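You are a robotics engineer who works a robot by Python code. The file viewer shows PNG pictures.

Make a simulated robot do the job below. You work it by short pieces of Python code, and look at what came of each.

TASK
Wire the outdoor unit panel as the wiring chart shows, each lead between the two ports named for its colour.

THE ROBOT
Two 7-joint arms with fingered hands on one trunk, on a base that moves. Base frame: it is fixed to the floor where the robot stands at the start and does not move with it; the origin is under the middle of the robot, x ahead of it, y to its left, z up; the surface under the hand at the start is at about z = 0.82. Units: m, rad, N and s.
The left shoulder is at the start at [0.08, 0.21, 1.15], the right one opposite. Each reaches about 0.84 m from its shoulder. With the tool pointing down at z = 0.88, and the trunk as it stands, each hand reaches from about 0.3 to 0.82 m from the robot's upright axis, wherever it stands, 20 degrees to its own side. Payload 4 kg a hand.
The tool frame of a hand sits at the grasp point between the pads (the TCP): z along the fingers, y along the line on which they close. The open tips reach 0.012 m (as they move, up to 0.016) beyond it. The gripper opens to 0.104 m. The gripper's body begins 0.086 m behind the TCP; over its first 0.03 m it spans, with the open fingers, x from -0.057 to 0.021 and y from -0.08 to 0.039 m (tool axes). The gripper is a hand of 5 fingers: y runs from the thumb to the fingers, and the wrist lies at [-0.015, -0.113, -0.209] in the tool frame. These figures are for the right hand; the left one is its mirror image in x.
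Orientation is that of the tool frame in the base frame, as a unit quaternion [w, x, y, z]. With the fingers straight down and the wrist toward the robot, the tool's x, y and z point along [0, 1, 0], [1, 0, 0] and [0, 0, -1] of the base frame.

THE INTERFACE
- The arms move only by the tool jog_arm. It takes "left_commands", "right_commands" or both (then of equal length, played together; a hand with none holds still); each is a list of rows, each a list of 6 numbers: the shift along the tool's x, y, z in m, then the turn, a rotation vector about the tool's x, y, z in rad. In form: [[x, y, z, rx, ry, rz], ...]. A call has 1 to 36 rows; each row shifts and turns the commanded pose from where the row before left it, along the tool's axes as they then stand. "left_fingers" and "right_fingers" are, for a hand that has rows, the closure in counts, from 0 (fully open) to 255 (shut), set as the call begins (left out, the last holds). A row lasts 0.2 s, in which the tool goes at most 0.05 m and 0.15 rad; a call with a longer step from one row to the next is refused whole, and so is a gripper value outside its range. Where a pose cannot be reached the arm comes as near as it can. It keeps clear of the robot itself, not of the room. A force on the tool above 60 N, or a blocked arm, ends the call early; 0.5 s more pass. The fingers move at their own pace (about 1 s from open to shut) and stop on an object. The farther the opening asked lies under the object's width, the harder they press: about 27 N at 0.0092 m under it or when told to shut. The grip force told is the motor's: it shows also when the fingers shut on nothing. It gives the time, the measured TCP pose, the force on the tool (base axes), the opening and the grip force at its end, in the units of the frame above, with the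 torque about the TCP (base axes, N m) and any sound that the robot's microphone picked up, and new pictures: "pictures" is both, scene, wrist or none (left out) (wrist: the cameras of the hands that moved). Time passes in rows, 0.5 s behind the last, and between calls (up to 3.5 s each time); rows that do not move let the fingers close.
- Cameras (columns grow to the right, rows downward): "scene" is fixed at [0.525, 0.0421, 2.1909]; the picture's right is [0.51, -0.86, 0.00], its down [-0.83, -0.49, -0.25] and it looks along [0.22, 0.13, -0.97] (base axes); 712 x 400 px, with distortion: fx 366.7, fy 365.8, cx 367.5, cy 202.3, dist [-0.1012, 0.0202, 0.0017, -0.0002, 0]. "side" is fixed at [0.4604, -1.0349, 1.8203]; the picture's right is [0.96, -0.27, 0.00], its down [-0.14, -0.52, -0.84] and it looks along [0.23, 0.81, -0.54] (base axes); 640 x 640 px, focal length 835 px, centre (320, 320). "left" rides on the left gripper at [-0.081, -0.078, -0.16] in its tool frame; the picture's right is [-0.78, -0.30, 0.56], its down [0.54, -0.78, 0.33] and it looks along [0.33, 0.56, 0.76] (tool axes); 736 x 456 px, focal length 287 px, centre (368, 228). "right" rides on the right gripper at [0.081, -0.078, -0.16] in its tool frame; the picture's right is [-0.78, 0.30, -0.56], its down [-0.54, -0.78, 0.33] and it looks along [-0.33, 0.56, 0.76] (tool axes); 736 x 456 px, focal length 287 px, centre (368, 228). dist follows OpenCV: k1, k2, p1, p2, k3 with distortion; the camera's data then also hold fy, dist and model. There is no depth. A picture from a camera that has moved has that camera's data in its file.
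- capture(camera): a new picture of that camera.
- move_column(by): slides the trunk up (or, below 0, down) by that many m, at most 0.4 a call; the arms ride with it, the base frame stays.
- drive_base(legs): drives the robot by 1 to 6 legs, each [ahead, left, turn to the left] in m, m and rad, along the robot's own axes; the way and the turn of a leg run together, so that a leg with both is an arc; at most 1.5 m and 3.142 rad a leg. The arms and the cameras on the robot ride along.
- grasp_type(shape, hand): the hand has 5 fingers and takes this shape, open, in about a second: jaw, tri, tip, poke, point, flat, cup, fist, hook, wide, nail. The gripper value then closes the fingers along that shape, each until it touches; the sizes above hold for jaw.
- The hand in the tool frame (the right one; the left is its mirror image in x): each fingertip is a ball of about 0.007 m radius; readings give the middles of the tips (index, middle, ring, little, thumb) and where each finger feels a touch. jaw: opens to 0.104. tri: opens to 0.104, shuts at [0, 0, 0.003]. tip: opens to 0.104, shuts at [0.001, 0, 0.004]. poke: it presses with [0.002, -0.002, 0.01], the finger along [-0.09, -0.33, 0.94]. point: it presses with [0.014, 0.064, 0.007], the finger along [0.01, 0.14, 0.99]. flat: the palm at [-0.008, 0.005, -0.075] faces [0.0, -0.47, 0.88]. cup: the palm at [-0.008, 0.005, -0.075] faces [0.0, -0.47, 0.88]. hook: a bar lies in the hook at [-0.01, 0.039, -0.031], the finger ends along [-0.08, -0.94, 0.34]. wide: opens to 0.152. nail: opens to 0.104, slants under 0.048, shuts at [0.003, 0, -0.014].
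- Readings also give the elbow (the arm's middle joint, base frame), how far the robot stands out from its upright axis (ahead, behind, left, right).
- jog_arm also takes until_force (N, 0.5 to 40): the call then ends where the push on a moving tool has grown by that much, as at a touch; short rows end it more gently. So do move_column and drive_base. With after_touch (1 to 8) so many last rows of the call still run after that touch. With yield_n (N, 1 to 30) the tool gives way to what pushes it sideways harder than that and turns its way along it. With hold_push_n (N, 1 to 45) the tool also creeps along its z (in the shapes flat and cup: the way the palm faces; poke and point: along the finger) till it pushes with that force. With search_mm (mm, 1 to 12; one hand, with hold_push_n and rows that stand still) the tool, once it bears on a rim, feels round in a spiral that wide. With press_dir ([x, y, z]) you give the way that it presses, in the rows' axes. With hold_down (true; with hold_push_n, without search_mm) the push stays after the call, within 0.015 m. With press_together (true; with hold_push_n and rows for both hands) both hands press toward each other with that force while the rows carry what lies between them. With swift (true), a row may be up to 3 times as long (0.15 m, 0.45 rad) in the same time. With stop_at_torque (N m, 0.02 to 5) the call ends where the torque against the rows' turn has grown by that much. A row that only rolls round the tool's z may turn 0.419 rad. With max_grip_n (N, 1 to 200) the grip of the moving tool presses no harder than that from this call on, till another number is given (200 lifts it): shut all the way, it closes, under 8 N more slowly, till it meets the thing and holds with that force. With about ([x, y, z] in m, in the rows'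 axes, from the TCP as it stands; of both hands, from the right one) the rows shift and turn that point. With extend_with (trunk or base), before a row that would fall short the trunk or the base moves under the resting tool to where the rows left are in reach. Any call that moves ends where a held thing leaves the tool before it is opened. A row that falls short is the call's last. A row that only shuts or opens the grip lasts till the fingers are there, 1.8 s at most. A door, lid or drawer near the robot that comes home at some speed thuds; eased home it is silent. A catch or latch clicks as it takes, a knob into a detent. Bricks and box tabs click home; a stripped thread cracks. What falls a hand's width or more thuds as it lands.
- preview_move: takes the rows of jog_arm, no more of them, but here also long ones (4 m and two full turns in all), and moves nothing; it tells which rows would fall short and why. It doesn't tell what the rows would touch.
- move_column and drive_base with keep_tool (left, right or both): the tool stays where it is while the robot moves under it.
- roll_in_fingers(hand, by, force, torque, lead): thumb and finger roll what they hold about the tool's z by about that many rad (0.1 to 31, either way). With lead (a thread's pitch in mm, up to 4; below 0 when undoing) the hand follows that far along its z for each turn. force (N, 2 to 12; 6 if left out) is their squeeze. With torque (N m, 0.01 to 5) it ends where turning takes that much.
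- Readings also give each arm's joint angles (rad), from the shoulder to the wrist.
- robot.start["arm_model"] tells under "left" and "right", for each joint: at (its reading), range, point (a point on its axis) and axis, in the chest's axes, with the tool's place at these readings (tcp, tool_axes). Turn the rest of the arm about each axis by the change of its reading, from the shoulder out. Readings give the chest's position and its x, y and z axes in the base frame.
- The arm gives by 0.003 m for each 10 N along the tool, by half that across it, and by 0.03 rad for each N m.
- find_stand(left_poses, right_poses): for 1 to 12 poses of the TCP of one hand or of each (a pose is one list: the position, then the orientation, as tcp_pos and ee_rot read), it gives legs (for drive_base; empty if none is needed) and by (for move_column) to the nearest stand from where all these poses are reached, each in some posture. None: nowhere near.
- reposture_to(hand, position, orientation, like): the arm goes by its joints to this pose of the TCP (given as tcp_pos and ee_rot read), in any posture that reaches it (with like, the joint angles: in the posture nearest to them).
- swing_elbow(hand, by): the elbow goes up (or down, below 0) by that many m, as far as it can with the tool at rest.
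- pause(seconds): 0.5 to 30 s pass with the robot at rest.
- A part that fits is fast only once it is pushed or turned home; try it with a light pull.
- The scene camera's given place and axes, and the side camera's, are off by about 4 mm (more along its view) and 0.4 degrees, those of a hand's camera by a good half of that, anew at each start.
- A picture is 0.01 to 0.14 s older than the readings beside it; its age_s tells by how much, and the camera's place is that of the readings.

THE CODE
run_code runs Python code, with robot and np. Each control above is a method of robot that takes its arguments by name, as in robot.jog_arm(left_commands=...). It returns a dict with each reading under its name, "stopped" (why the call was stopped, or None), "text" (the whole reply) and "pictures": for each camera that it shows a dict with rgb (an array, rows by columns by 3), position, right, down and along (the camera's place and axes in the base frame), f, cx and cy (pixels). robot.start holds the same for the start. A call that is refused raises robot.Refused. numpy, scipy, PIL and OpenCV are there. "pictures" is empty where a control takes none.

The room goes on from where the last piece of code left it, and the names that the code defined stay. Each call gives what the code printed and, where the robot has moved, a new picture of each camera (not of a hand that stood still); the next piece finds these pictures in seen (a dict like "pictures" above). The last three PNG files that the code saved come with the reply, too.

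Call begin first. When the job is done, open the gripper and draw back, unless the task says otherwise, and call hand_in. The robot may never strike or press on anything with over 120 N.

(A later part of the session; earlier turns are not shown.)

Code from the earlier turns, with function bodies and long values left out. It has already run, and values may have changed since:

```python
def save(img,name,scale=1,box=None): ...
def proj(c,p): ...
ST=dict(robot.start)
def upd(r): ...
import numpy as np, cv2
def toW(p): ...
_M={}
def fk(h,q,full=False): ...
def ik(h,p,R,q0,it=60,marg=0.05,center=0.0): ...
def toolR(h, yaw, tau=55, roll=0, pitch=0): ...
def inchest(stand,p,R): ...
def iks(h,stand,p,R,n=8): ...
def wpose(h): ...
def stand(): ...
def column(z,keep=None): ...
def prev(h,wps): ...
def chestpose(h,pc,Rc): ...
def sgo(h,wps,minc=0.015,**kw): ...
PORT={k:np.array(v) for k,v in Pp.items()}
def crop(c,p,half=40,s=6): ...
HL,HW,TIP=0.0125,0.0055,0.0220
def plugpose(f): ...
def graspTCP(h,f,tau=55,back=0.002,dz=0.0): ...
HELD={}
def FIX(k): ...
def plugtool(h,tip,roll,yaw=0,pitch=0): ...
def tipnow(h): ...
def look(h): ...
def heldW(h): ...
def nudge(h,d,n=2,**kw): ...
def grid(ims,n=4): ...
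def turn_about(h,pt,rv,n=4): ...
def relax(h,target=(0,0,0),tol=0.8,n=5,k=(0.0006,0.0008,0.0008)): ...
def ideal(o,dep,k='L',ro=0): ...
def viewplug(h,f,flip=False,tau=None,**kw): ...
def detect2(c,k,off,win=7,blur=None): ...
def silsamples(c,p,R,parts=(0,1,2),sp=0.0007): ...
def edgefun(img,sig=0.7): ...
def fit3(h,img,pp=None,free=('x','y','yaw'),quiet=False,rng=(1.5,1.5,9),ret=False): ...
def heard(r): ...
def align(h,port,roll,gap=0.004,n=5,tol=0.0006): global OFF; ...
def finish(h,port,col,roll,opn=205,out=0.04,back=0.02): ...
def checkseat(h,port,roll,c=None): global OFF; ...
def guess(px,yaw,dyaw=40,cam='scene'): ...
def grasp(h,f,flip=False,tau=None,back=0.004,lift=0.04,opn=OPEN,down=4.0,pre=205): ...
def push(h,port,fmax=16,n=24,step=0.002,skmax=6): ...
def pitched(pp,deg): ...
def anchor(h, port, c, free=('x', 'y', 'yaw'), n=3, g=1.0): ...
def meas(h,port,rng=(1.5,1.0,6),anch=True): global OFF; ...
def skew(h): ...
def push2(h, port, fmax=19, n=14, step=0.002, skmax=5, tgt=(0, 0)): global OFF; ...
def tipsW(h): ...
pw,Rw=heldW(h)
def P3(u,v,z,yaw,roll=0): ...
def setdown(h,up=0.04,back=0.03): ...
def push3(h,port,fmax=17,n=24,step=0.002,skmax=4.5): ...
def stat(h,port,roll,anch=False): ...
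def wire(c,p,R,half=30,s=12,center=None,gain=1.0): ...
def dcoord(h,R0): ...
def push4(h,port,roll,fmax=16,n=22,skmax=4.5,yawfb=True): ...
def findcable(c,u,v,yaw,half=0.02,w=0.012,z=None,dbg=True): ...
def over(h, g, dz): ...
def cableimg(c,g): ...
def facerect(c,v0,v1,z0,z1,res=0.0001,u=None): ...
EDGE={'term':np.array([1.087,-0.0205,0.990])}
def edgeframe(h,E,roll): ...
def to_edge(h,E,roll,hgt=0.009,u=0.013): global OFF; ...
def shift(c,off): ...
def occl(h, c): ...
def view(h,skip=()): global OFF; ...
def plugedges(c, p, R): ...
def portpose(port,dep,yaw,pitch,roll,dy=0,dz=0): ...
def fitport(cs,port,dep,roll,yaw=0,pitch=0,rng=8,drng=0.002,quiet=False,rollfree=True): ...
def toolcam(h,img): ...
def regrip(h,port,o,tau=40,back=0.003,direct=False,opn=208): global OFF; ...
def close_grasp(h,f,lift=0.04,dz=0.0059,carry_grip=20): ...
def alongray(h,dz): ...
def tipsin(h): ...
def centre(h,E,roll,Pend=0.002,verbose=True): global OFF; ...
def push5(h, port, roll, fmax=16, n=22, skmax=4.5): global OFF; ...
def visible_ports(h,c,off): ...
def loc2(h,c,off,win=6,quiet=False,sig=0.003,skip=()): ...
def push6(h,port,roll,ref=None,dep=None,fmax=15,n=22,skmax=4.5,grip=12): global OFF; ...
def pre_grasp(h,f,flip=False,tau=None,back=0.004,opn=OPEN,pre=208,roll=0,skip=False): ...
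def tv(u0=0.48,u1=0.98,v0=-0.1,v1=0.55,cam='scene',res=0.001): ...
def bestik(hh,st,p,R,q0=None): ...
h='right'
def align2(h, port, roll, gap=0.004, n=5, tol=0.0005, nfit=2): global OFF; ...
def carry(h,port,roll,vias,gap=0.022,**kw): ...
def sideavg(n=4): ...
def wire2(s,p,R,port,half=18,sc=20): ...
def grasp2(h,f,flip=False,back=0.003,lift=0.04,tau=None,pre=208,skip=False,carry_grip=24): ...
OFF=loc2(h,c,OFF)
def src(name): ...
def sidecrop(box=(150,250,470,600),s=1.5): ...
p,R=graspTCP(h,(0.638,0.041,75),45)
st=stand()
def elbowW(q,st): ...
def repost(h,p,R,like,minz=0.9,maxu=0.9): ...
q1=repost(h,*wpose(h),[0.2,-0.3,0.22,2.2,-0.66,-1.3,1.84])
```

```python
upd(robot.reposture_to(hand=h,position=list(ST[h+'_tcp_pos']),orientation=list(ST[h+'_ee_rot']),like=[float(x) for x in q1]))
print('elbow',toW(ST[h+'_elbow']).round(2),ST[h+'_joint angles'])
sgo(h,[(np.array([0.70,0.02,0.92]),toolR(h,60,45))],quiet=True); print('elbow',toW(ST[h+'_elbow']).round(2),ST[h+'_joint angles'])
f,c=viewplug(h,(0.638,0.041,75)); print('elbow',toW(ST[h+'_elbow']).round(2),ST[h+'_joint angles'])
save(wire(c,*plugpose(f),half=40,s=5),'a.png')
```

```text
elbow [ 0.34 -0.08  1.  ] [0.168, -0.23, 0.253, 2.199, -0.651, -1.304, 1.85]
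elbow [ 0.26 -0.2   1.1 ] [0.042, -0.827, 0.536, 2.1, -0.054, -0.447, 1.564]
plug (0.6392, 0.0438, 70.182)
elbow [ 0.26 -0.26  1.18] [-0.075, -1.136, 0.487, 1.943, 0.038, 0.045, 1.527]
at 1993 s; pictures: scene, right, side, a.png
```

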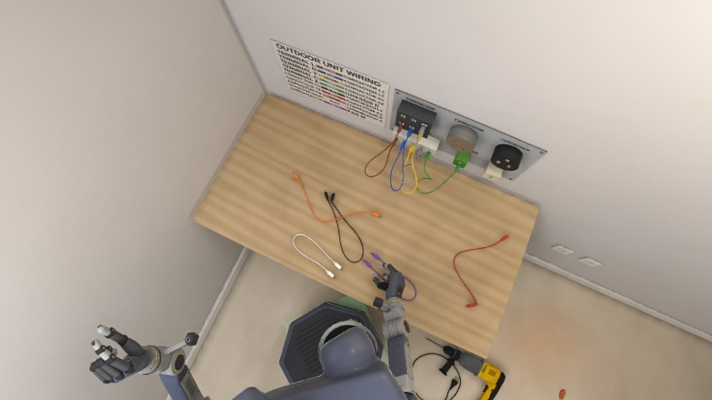

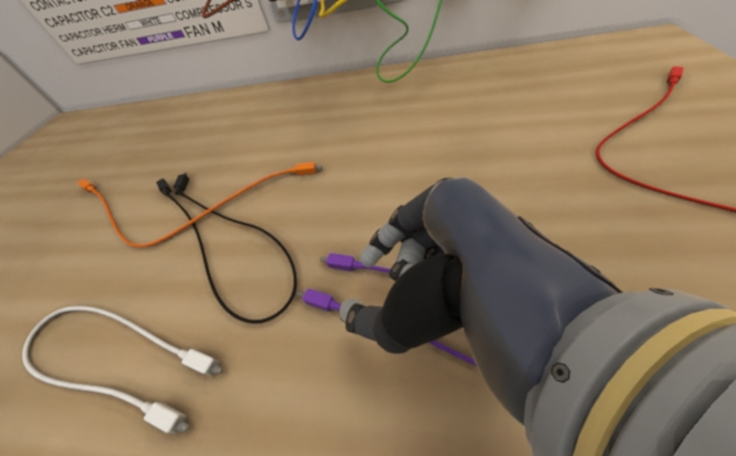

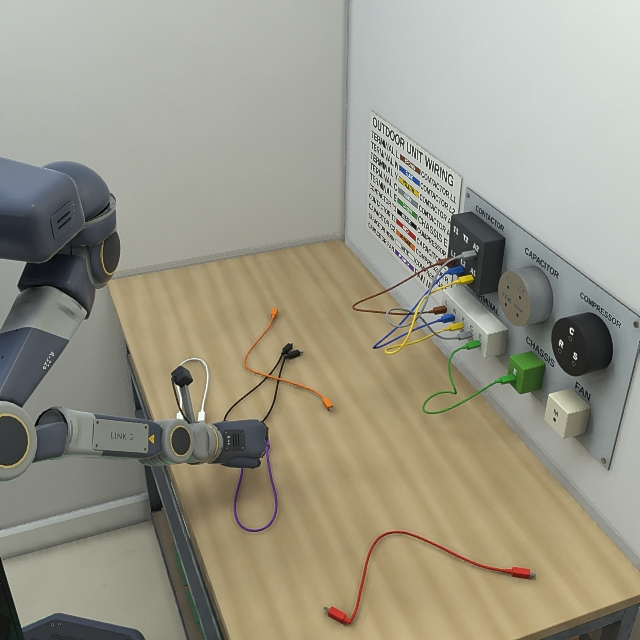

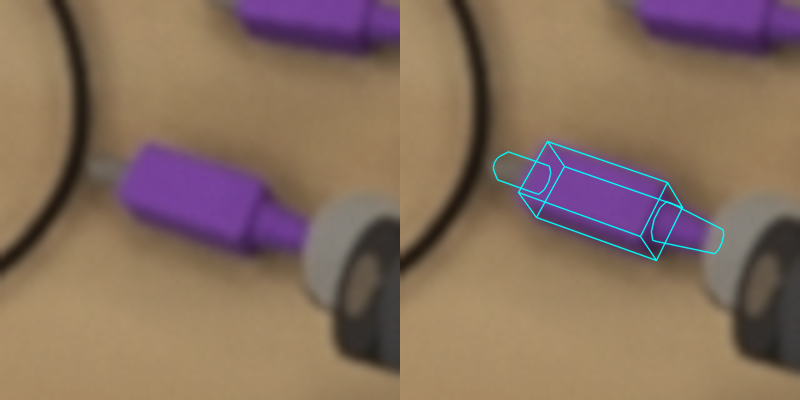

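```python
im=grasp2(h,f,back=0.003,pre=210); save(im,'a.png'); print('elbow',toW(ST[h+'_elbow']).round(2),ST[h+'_joint angles'])
```

```text
touch 0.5/0.9N 0.6/1.4N 2.3/3.4N {4: [-0.0, 2.0, -9.0]} tips z [ 9.9 10.1]
inhand fit {'x': -0.7, 'y': -2.7, 'yaw': 2.3}
fit3 {'x': 0.3, 'y': 0.4, 'yaw': -0.8} score 0.92 n=51
fit3 {'x': -0.1, 'y': 0.3, 'yaw': 0.6} score 0.96 n=49
e -0.8 F [-0.4 -0.1  1.8] g 11 tips in plug frame mm [[-3.4, -9.2, 3.2], [-2.6, 12.2, 4.4]]
elbow [ 0.24 -0.2   1.13] [0.096, -0.935, 0.382, 1.977, -0.017, -0.145, 1.422]
at 2008 s; pictures: scene, right, side, a.png
```

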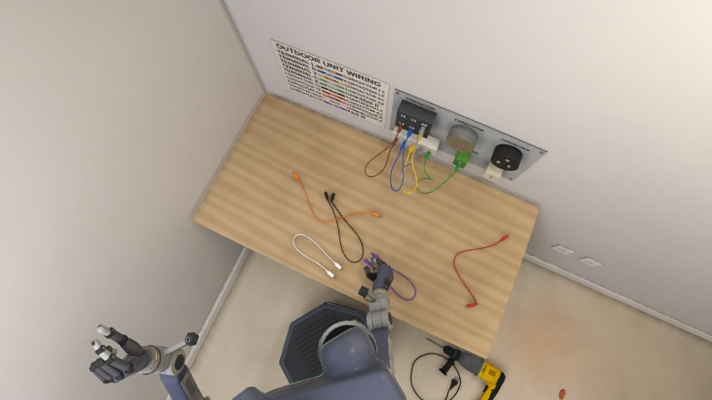

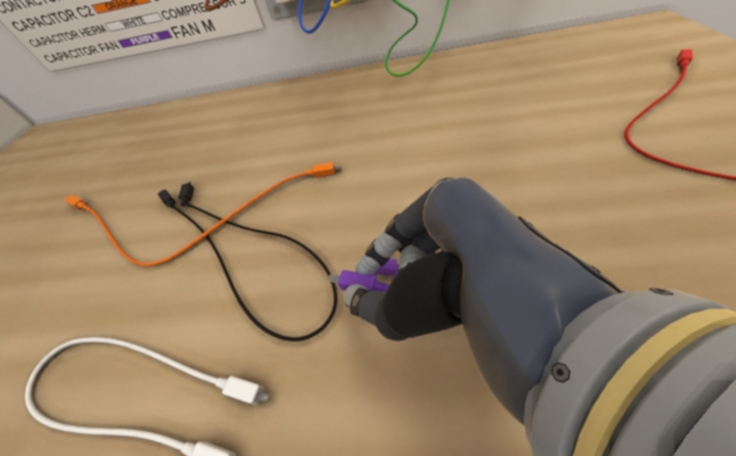

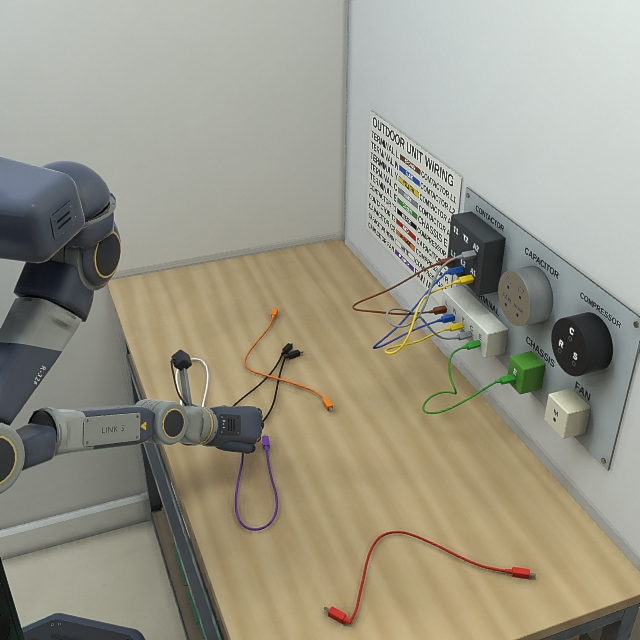

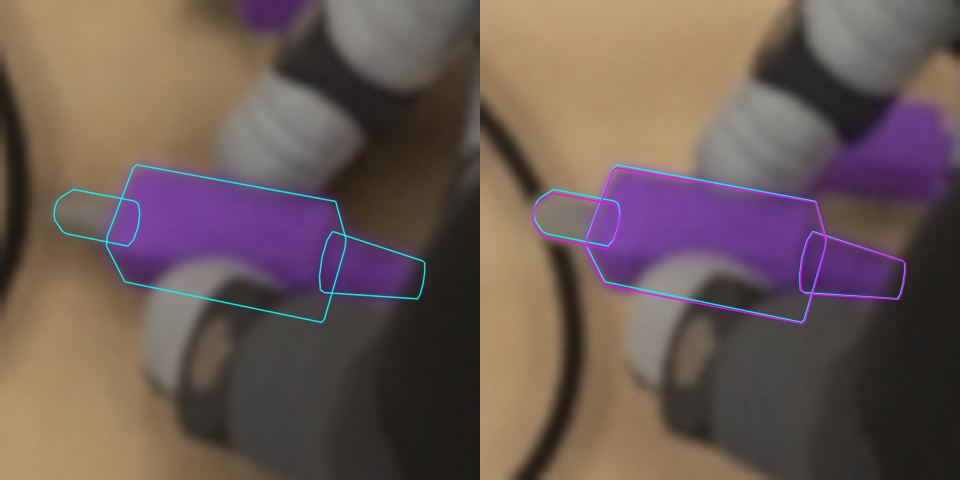

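```python
EDGE['fan']=np.array([1.087,-0.2605,0.990])
sgo(h,[over(h,(0.70,0.02,50),0.10),over(h,(0.80,-0.06,25),0.16),over(h,(0.92,-0.20,5),0.19)],step=0.015,rstep=0.07,quiet=True)
print('elbow',toW(ST[h+'_elbow']).round(2),ST[h+'_joint angles'])
column(1.25,keep=h)
w=[plugtool(h,(1.0,-0.26,1.015),25),plugtool(h,(1.04,-0.275,1.01),45)]
print(prev(h,w+[plugtool(h,(1.12,-0.262,0.992),45)])['text'][:250])
sgo(h,w,step=0.012,rstep=0.06,quiet=True,minc=0.01)
c=look(h); OFF=loc2(h,c,OFF); HELD[h]=fit3(h,c['rgb']); print(tipsin(h),'elbow',toW(ST[h+'_elbow']).round(2),ST[h+'_joint angles'])
save(wire(c,*heldW(h),half=32,s=7,gain=1.3),'a.png')
```

```text
elbow [0.52 0.03 1.02] [0.632, 0.464, 0.723, 1.67, -0.602, -1.065, 1.323]
every row is in reach
right fingertips at the last pose, as now bent (base frame): [[1.118, -0.161, 0.987], [1.069, -0.182, 1.024], [1.052, -0.177, 1.021], [1.04, -0.174, 1.017], [1.116, -0.146, 1.002]]
off [-2.5 -1.9  0.6] sd [0.4 0.4 0.2] rot [ 0.03  0.02 -0.03] M:0.99/0.0 cC:0.98/0.0 cR:0.99/0.1 cS:0.99/0.1
fit3 {'x': 1.2, 'y': 0.4, 'yaw': -0.7} score 0.91 n=49
[[-2.9, -10.2, 3.6], [-4.1, 12.2, 4.5]] elbow [ 0.68 -0.07  1.13] [1.189, 1.185, 0.894, 0.838, -0.412, -1.346, 1.262]
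at 2020 s; pictures: scene, right, left, side, a.png
```

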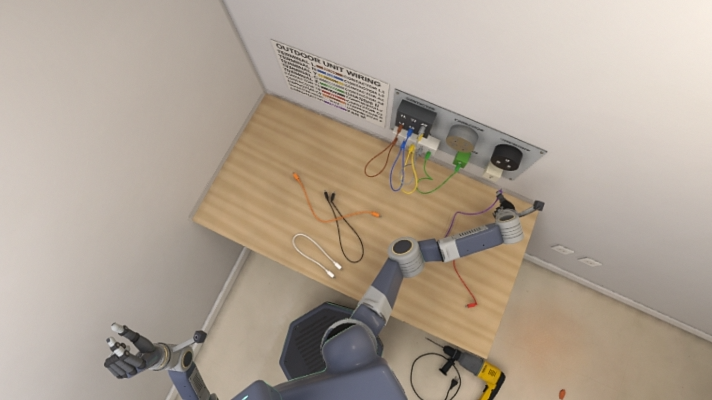

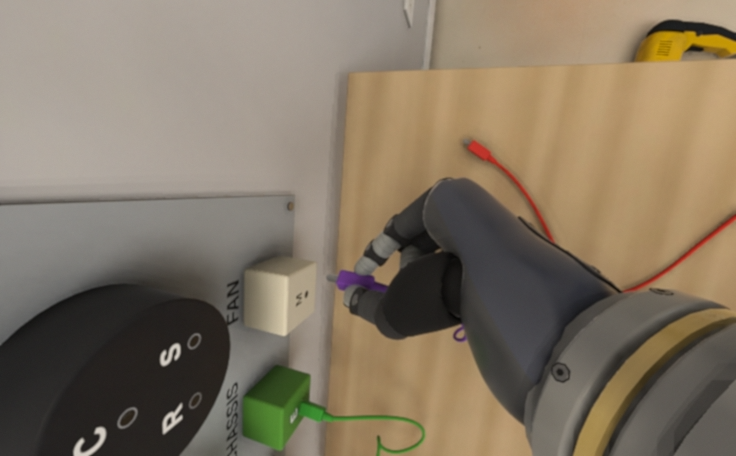

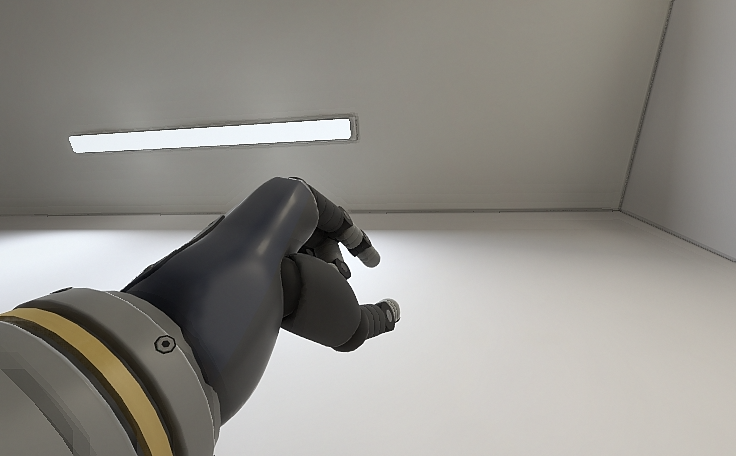

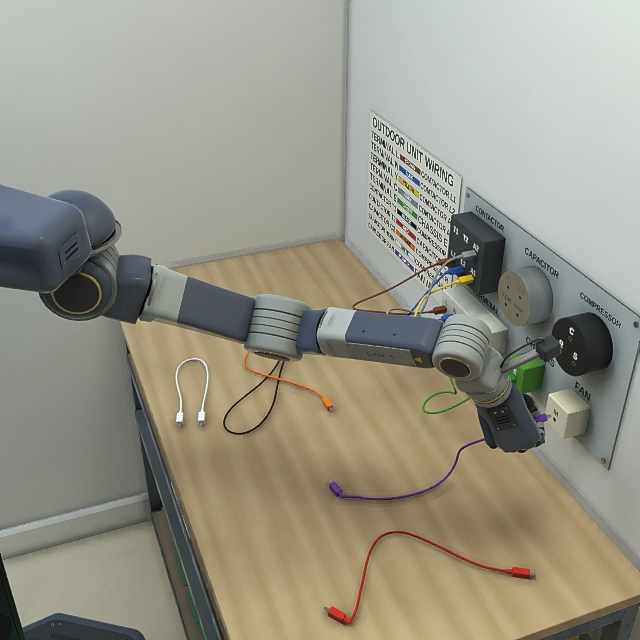

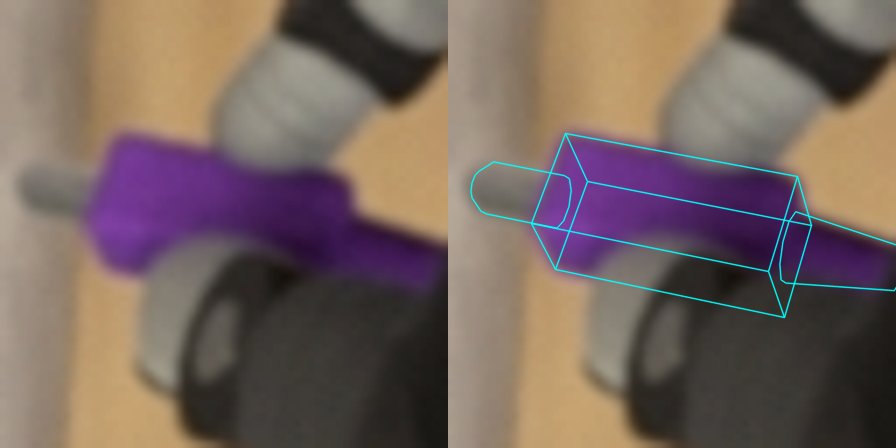

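```python
save(facerect(shift(c,OFF),-0.28,-0.19,0.93,1.0,0.00015),'b.png')
im=centre(h,EDGE['fan'],45); save(im,'a.png')
```

```text
off [-2.7 -1.9  2.5] sd [0.8 1.6 1.7] rot [-0.35 -0.03 -0.04] cS:0.98/0.0 chE:0.94/0.0
 over edge [14.9 -0.9 10.3] [-0.  -0.3]
off [-2.2 -1.6  2. ] sd [0.9 1.6 1.7] rot [-0.24  0.06  0.08] cS:0.98/0.0 chE:0.94/0.1
 over edge [11.8  1.5  9.2] [-0.1 -0.1]
 over edge [12.7 -0.7  9.8] [-0.  -0.1]
off [-2.9 -1.1  3.1] sd [0.8 1.6 1.6] rot [-0.33 -0.01 -0.01] cS:0.98/0.0 chE:0.92/0.0
  0.0/9.1/-0.3N -0.0/6.8/-0.2N -0.3/7.2/0.4N -0.3/7.1/0.8N 0.4/7.0/1.7N -0.3/5.0/3.0N 0.1/4.7/3.6N 0.0/3.4/3.4N -0.3/2.7/3.1N -0.3/2.7/3.0N -0.2/1.8/3.0N  slid 3.2
fit3 {'x': -0.9, 'y': -0.7, 'yaw': 1.5} score 1.02 n=54
 tips in plug frame mm [[-2.7, -9.5, 0.9], [-3.9, 12.0, 1.0]]
at 2051 s; pictures: scene, right, side, b.png, a.png
```

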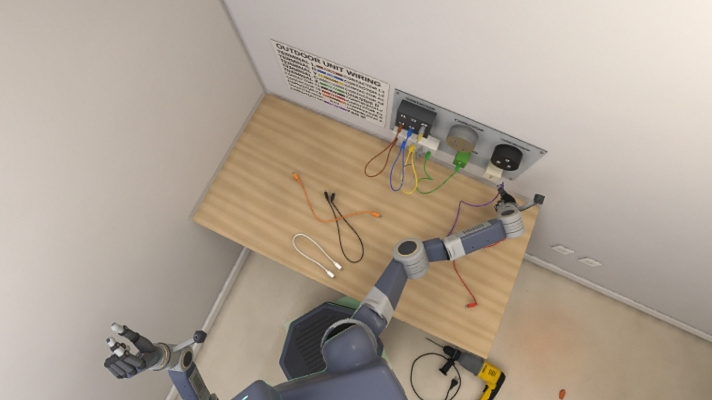

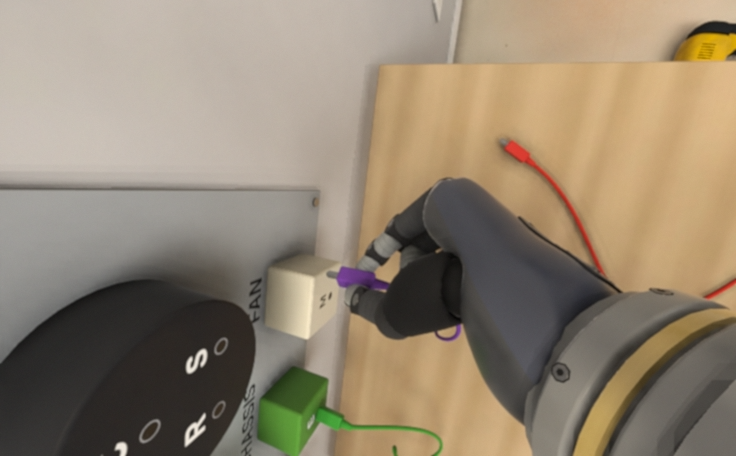

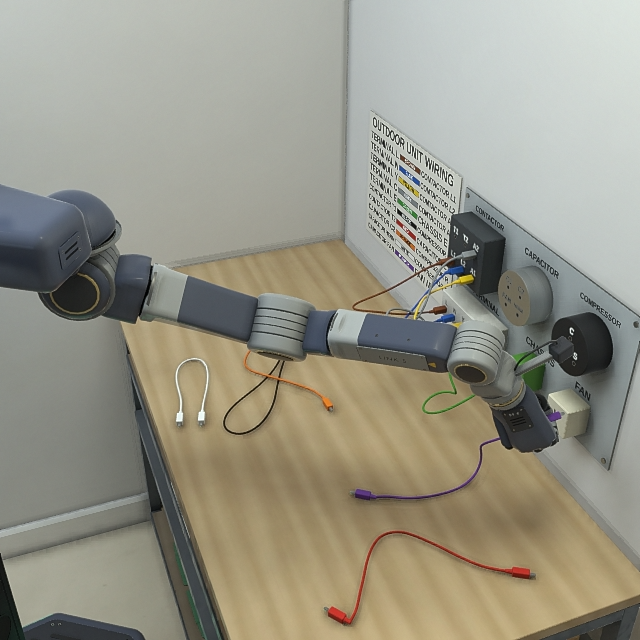

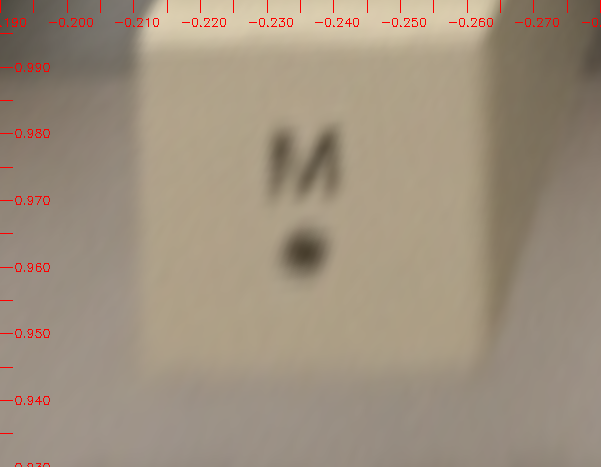

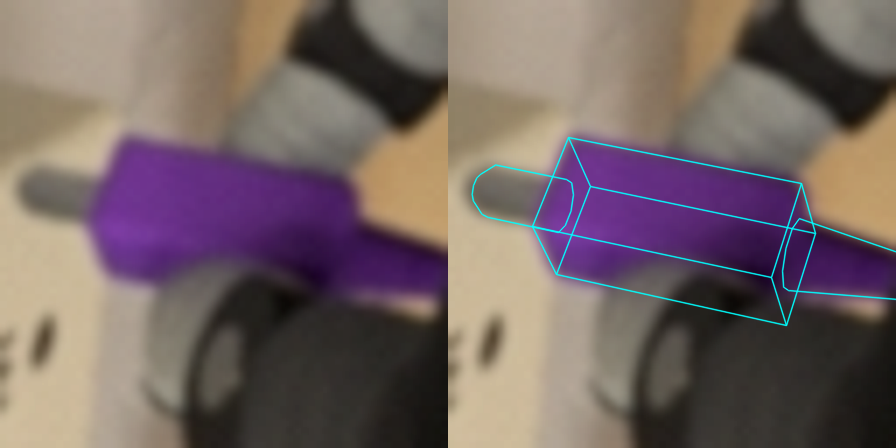

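```python
def PT(u,v,z,roll=0,yaw=0): return plugtool(h,(u+TIP*np.cos(np.radians(yaw)),v+TIP*np.sin(np.radians(yaw)),z),roll,yaw=yaw)
sgo(h,[PT(0.96,-0.24,1.05,20),PT(0.92,-0.18,1.12,0)],step=0.015,rstep=0.07,quiet=True)
column(1.32)
sgo(h,[PT(0.925,-0.09,1.26,0)],step=0.012,quiet=True); upd(robot.pause(seconds=2))
print('elbow',toW(ST[h+'_elbow']).round(2),ST[h+'_joint angles'],ST[h+'_gripper_force'])
ims=[sidecrop((300,260,600,560),1.5)]
sgo(h,[PT(0.925,-0.092,1.235,0),PT(0.925,-0.14,1.20,0),PT(0.93,-0.22,1.13,0)],step=0.008,quiet=True); ims.append(sidecrop((300,260,600,560),1.5))
column(1.25)
sgo(h,[PT(0.96,-0.27,1.0,5),PT(1.0,-0.25,0.97,10)],step=0.01,quiet=True); ims.append(sidecrop((300,260,600,560),1.5))
save(np.hstack(ims),'a.png'); print('elbow',toW(ST[h+'_elbow']).round(2),ST[h+'_joint angles'])
```

```text
elbow [0.62 0.09 1.14] [0.513, 1.002, 0.433, 1.707, -1.037, -1.621, 1.26] 11.7
elbow [0.61 0.01 1.03] [0.883, 0.796, 0.717, 1.23, -0.602, -1.007, 1.311]
at 2073 s; pictures: scene, right, side, a.png
```

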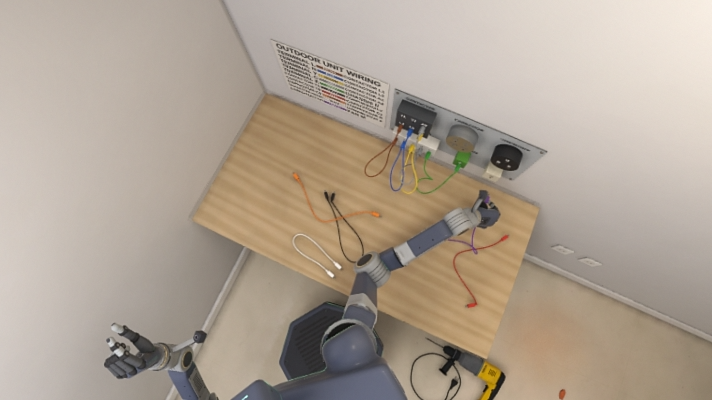

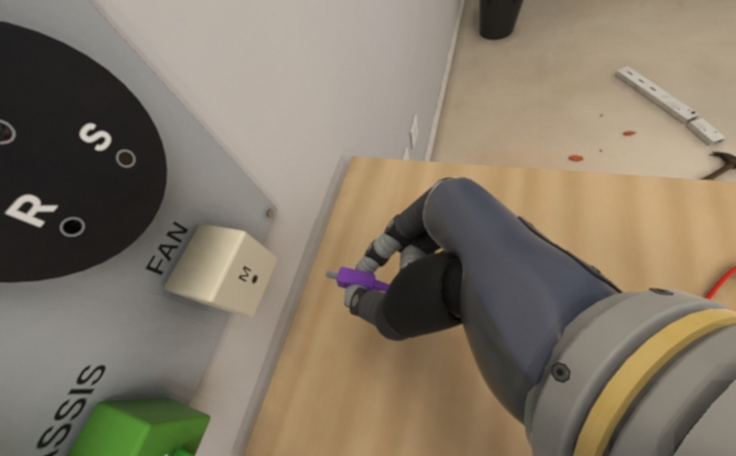

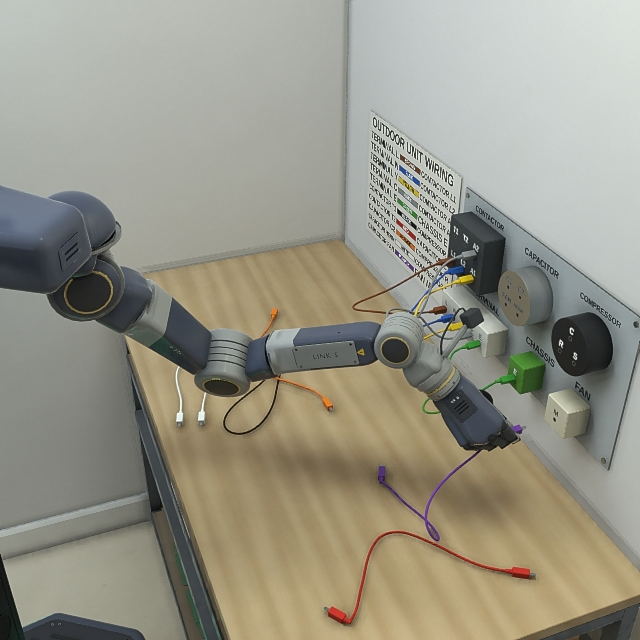

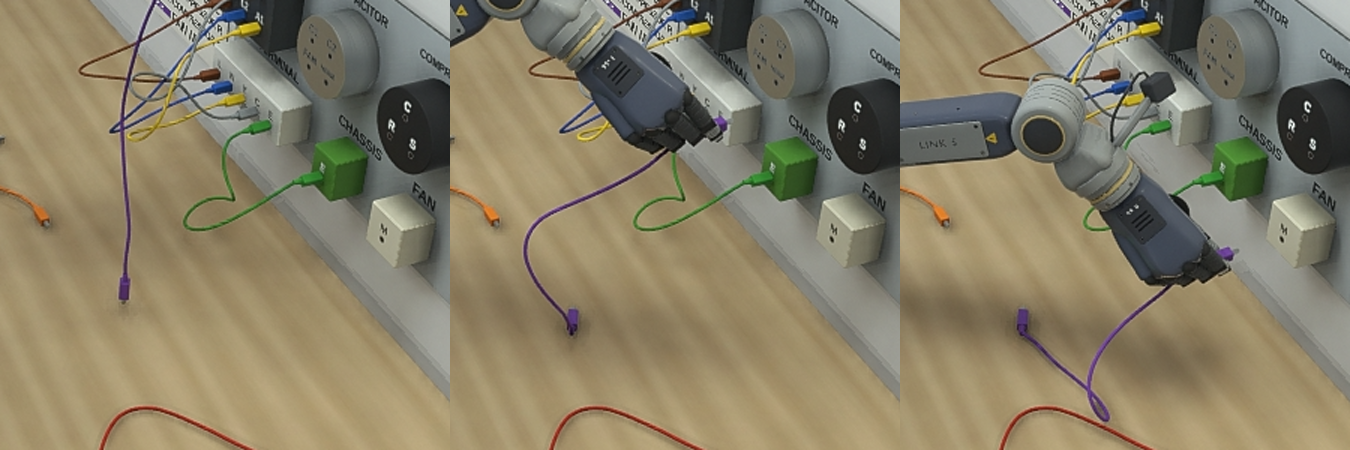

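```python
roll=10
carry(h,'M',roll,[])
im=align2(h,'M',roll); save(im,'a.png')
```

```text
q [0.906, 0.885, 0.688, 1.021, -0.709, -0.922, 1.44] elbow [0.63 0.01 1.04]
off [-2.5 -1.3  1.6] sd [0.3 0.3 0.2] rot [ 0.07 -0.06 -0.06] M:0.98/0.0 cR:0.99/0.1 cS:0.99/0.1
 fits differ by 0.3 deg, moved 0.2 deg [[-3.7, -9.3, 0.7], [-3.3, 12.8, 0.5]]
 align [-3.8 -0.2  0.2] ang 0.3
at 2078 s; pictures: scene, right, side, a.png
```

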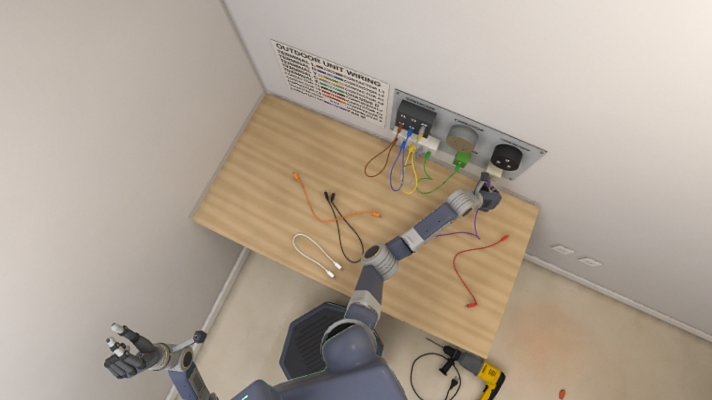

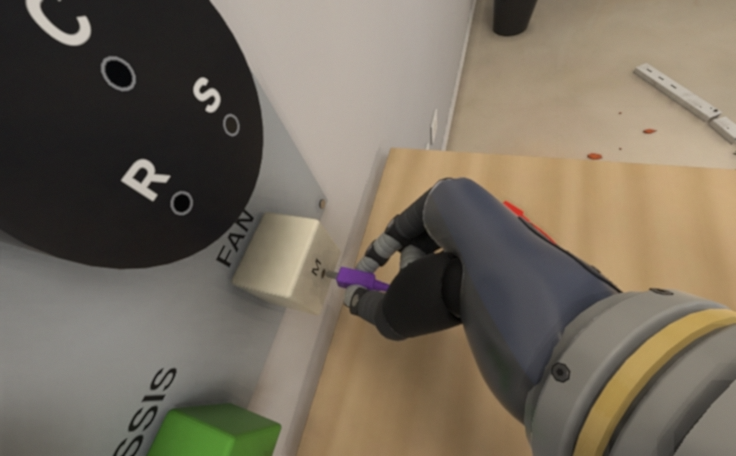

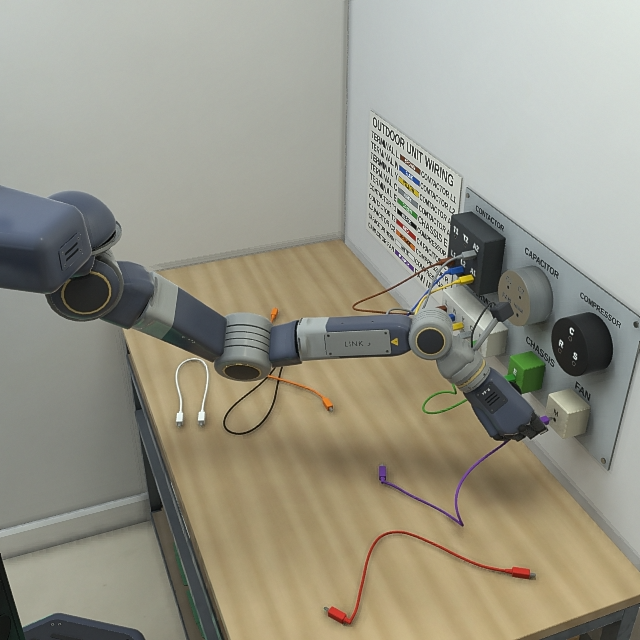

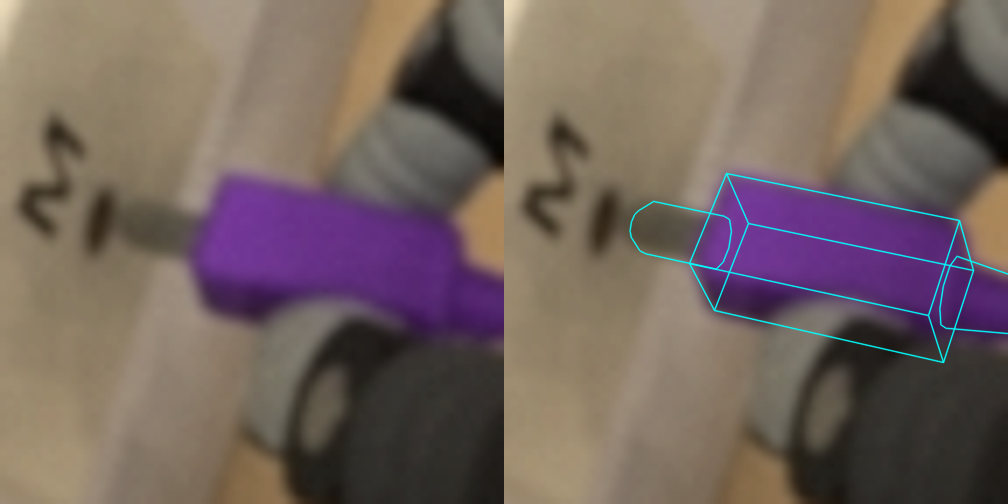

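```python
sn,ims=push6(h,'M',roll); print(sn); save(grid(ims[-8:]),'a.png')
```

```text
dep -3.8 tip [-0.1  0.2] e [-0.8  0.5] F [-0.2 -0.2 -0.3] g6 sk0.4 
 dep -1.7 tip [-0.9  0.2] e [-1.6  0.4] F [ 0.2 -0.  -0.4] g5 sk0.4 
 dep -1.0 tip [0.6 0.9] e [-0.2  1.1] F [-0.5  0.   0.2] g5 sk0.4 
 dep 0.9 n img -0.7 pinch -1.4 e [-0.6  1. ] F [-0.4 -0.1 -0.3] g5 sk0.4 
 dep 0.1 n img 0.1 pinch -0.8 e [-0.3  0. ] F [ 0.   0.3 -0.5] g5 sk0.4 
 dep 0.5 n img 0.3 pinch -0.6 e [-0.3 -0.4] F [-1.5 -0.3 -0.7] g6 sk0.4 
 dep 0.5 n img -0.4 pinch -0.6 e [-0.7 -0.3] F [-2.7 -0.4 -0.8] g12 sk1.3 
 dep 0.5 n img 0.1 pinch -0.2 e [-0.2 -0.4] F [-6.7 -0.9 -0.8] g12 sk1.3 
 dep 0.4 n img -1.0 pinch -1.6 e [-1.2  0.5] F [-9.8 -0.7 -1.3] g12 sk2.5 
 dep 0.5 n img -0.1 pinch -0.9 e [-0.4 -0. ] F [-10.7  -0.6  -1.3] g12 sk0.4 
 dep 0.3 n img 0.8 pinch 0.2 e [ 0.2 -0.8] F [-12.6  -0.2  -2.1] g12 sk0.4 
 ABORT
False
at 2093 s; pictures: scene, right, side, a.png
```

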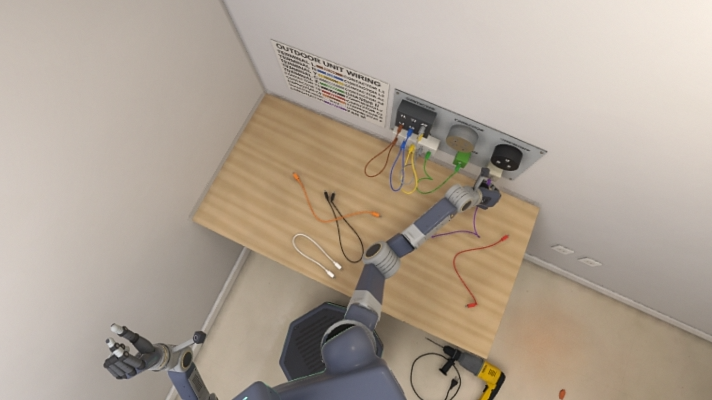

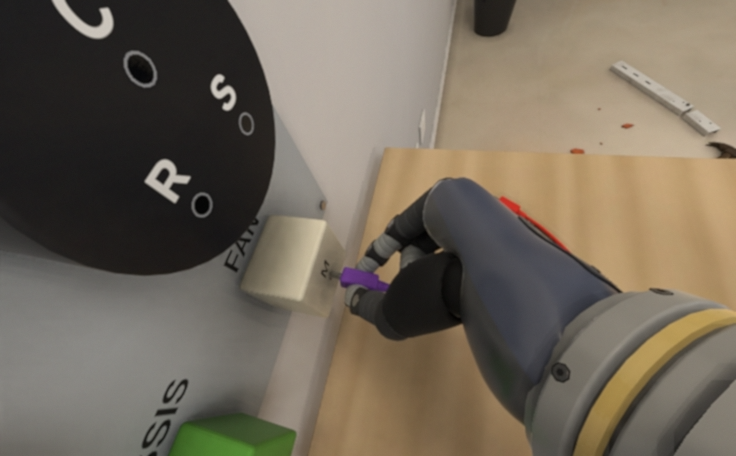

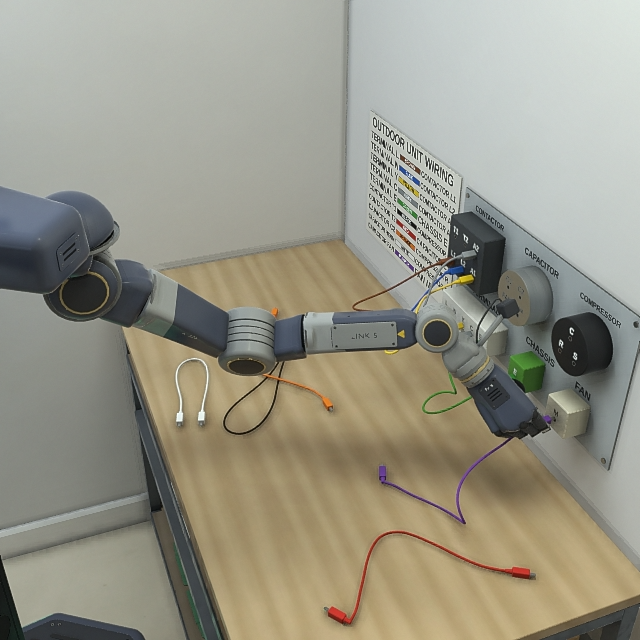

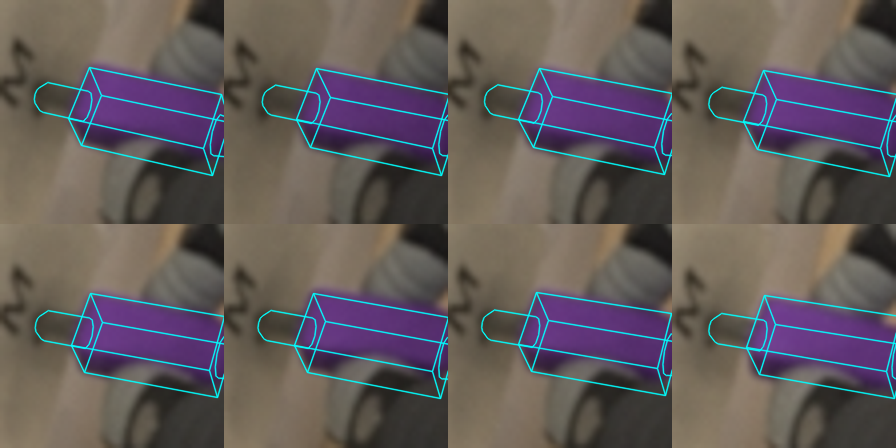

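```python
r=relax(h,(-2,0,0),tol=0.8,n=6,k=(0.0005,0.0,0.0)); print(toW(r[h+'_mean force']).round(1))
def avglook(h,n=4):
    cs=[look(h) for i in range(n)]; c=dict(cs[0]); c['rgb']=np.mean([x['rgb'].astype(float) for x in cs],0).round().astype(np.uint8); return c
def zoom(c,pt,half=14,s=16,gain=1.0):
    im=crop(c,pt,half,s)[0].astype(float); lo,hi=np.percentile(im,0.5),np.percentile(im,99.5)
    return np.clip((im-lo)/(hi-lo)*255,0,255).astype(np.uint8)
c=avglook(h); OFF=loc2(h,c,OFF,skip=('M',))
z1=zoom(c,PORT['M']+OFF-[0.005,0,0])
s=FIX('side'); zs=zoom(s,PORT['M']+OFF-[0.005,0,0])
save(np.hstack([z1,zs]),'a.png')
HELD[h]=fit3(h,c['rgb'],rng=(4,1.5,6)); print(tipsin(h)); t,a=tipnow(h); print(((t-PORT['M']-OFF)*1000).round(1),np.degrees(a).round(1))
```

```text
[ 0.1  0.2 -0. ]
off [-2.5 -2.1  1.2] sd [0.2 0.2 0.1] rot [ 0.12 -0.16 -0.08] M:0.91/0.0 cC:0.98/0.1 cR:0.99/0.1 cS:0.99/0.1
fit3 {'x': -1.5, 'y': -0.1, 'yaw': -2.0} score 0.82 n=54
[[-1.5, -9.3, 0.5], [-3.5, 11.9, 1.4]]
[1.1 0.  0. ] [57.1 -5.1 -0.8]
at 2102 s; pictures: scene, side, a.png
```

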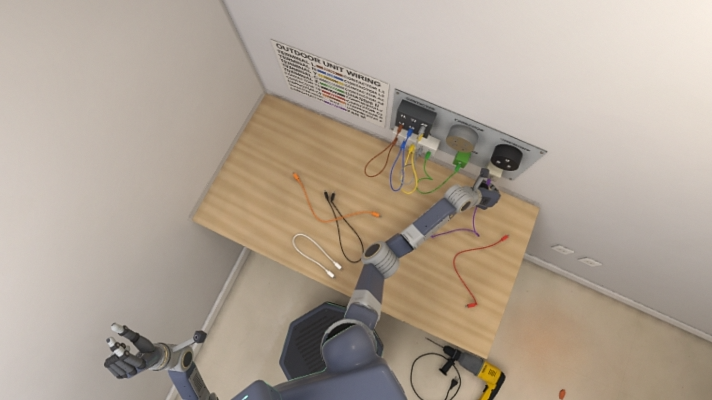

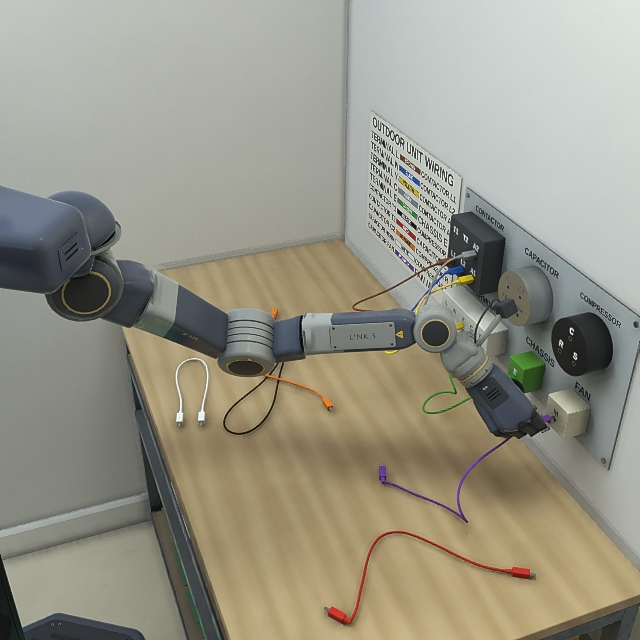

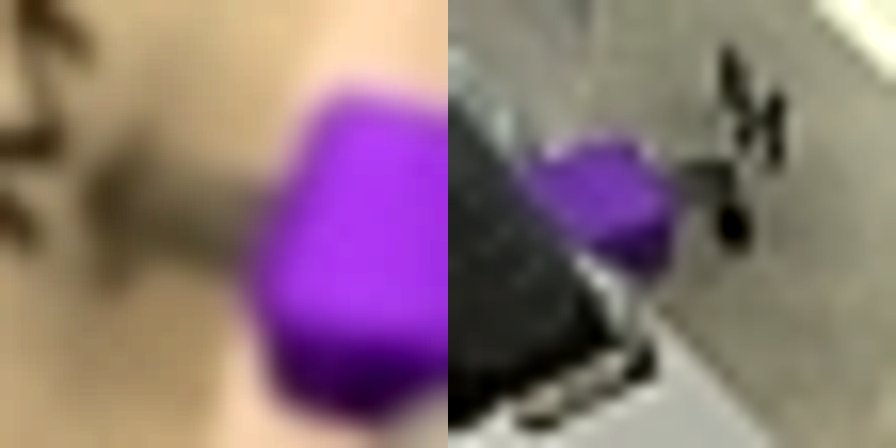

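```python
def avgfix(k,n=5):
    cs=[FIX(k) for i in range(n)]; c=dict(cs[0]); c['rgb']=np.mean([x['rgb'].astype(float) for x in cs],0).round().astype(np.uint8); return c
s0=avgfix('side'); H0=heldW(h); OFF0=OFF.copy(); tips0=tipsW(h)[[0,4]]
nudge(h,[-0.010,0,0],4)
s=avgfix('side'); c=avglook(h); OFF=loc2(h,c,OFF)
print(src('wire')[1]); print(src('crop')[1]); print(src('shift')[1]); print(src('plugedges')[1]); print(src('edgefun')[1])
pw,Rw=heldW(h)
save(np.vstack([wire(s0,H0[0]-OFF0,H0[1],half=22,s=11,gain=1.2,center=PORT['M']-[0.012,0,0]),wire(s,pw-OFF,Rw,half=22,s=11,gain=1.2,center=PORT['M']-[0.012,0,0])]),'a.png')
for k in ('M','chE','cS','cR','E'): print(k,proj(s,PORT[k]).round(1))
```

```text
off [-2.5 -2.4  1.6] sd [0.2 0.2 0.1] rot [ 0.04 -0.12 -0.07] M:0.95/0.1 cC:0.97/0.0 cR:0.99/0.1 cS:0.99/0.1
Traceback (most recent call last):
  File "code221", line 6, in <module>
    print(src('wire')[1]); print(src('crop')[1]); print(src('shift')[1]); print(src('plugedges')[1]); print(src('edgefun')[1])
          ~~~~~~~~~~~^^^
TypeError: 'NoneType' object is not subscriptable
at 2105 s; pictures: scene, right, side
```

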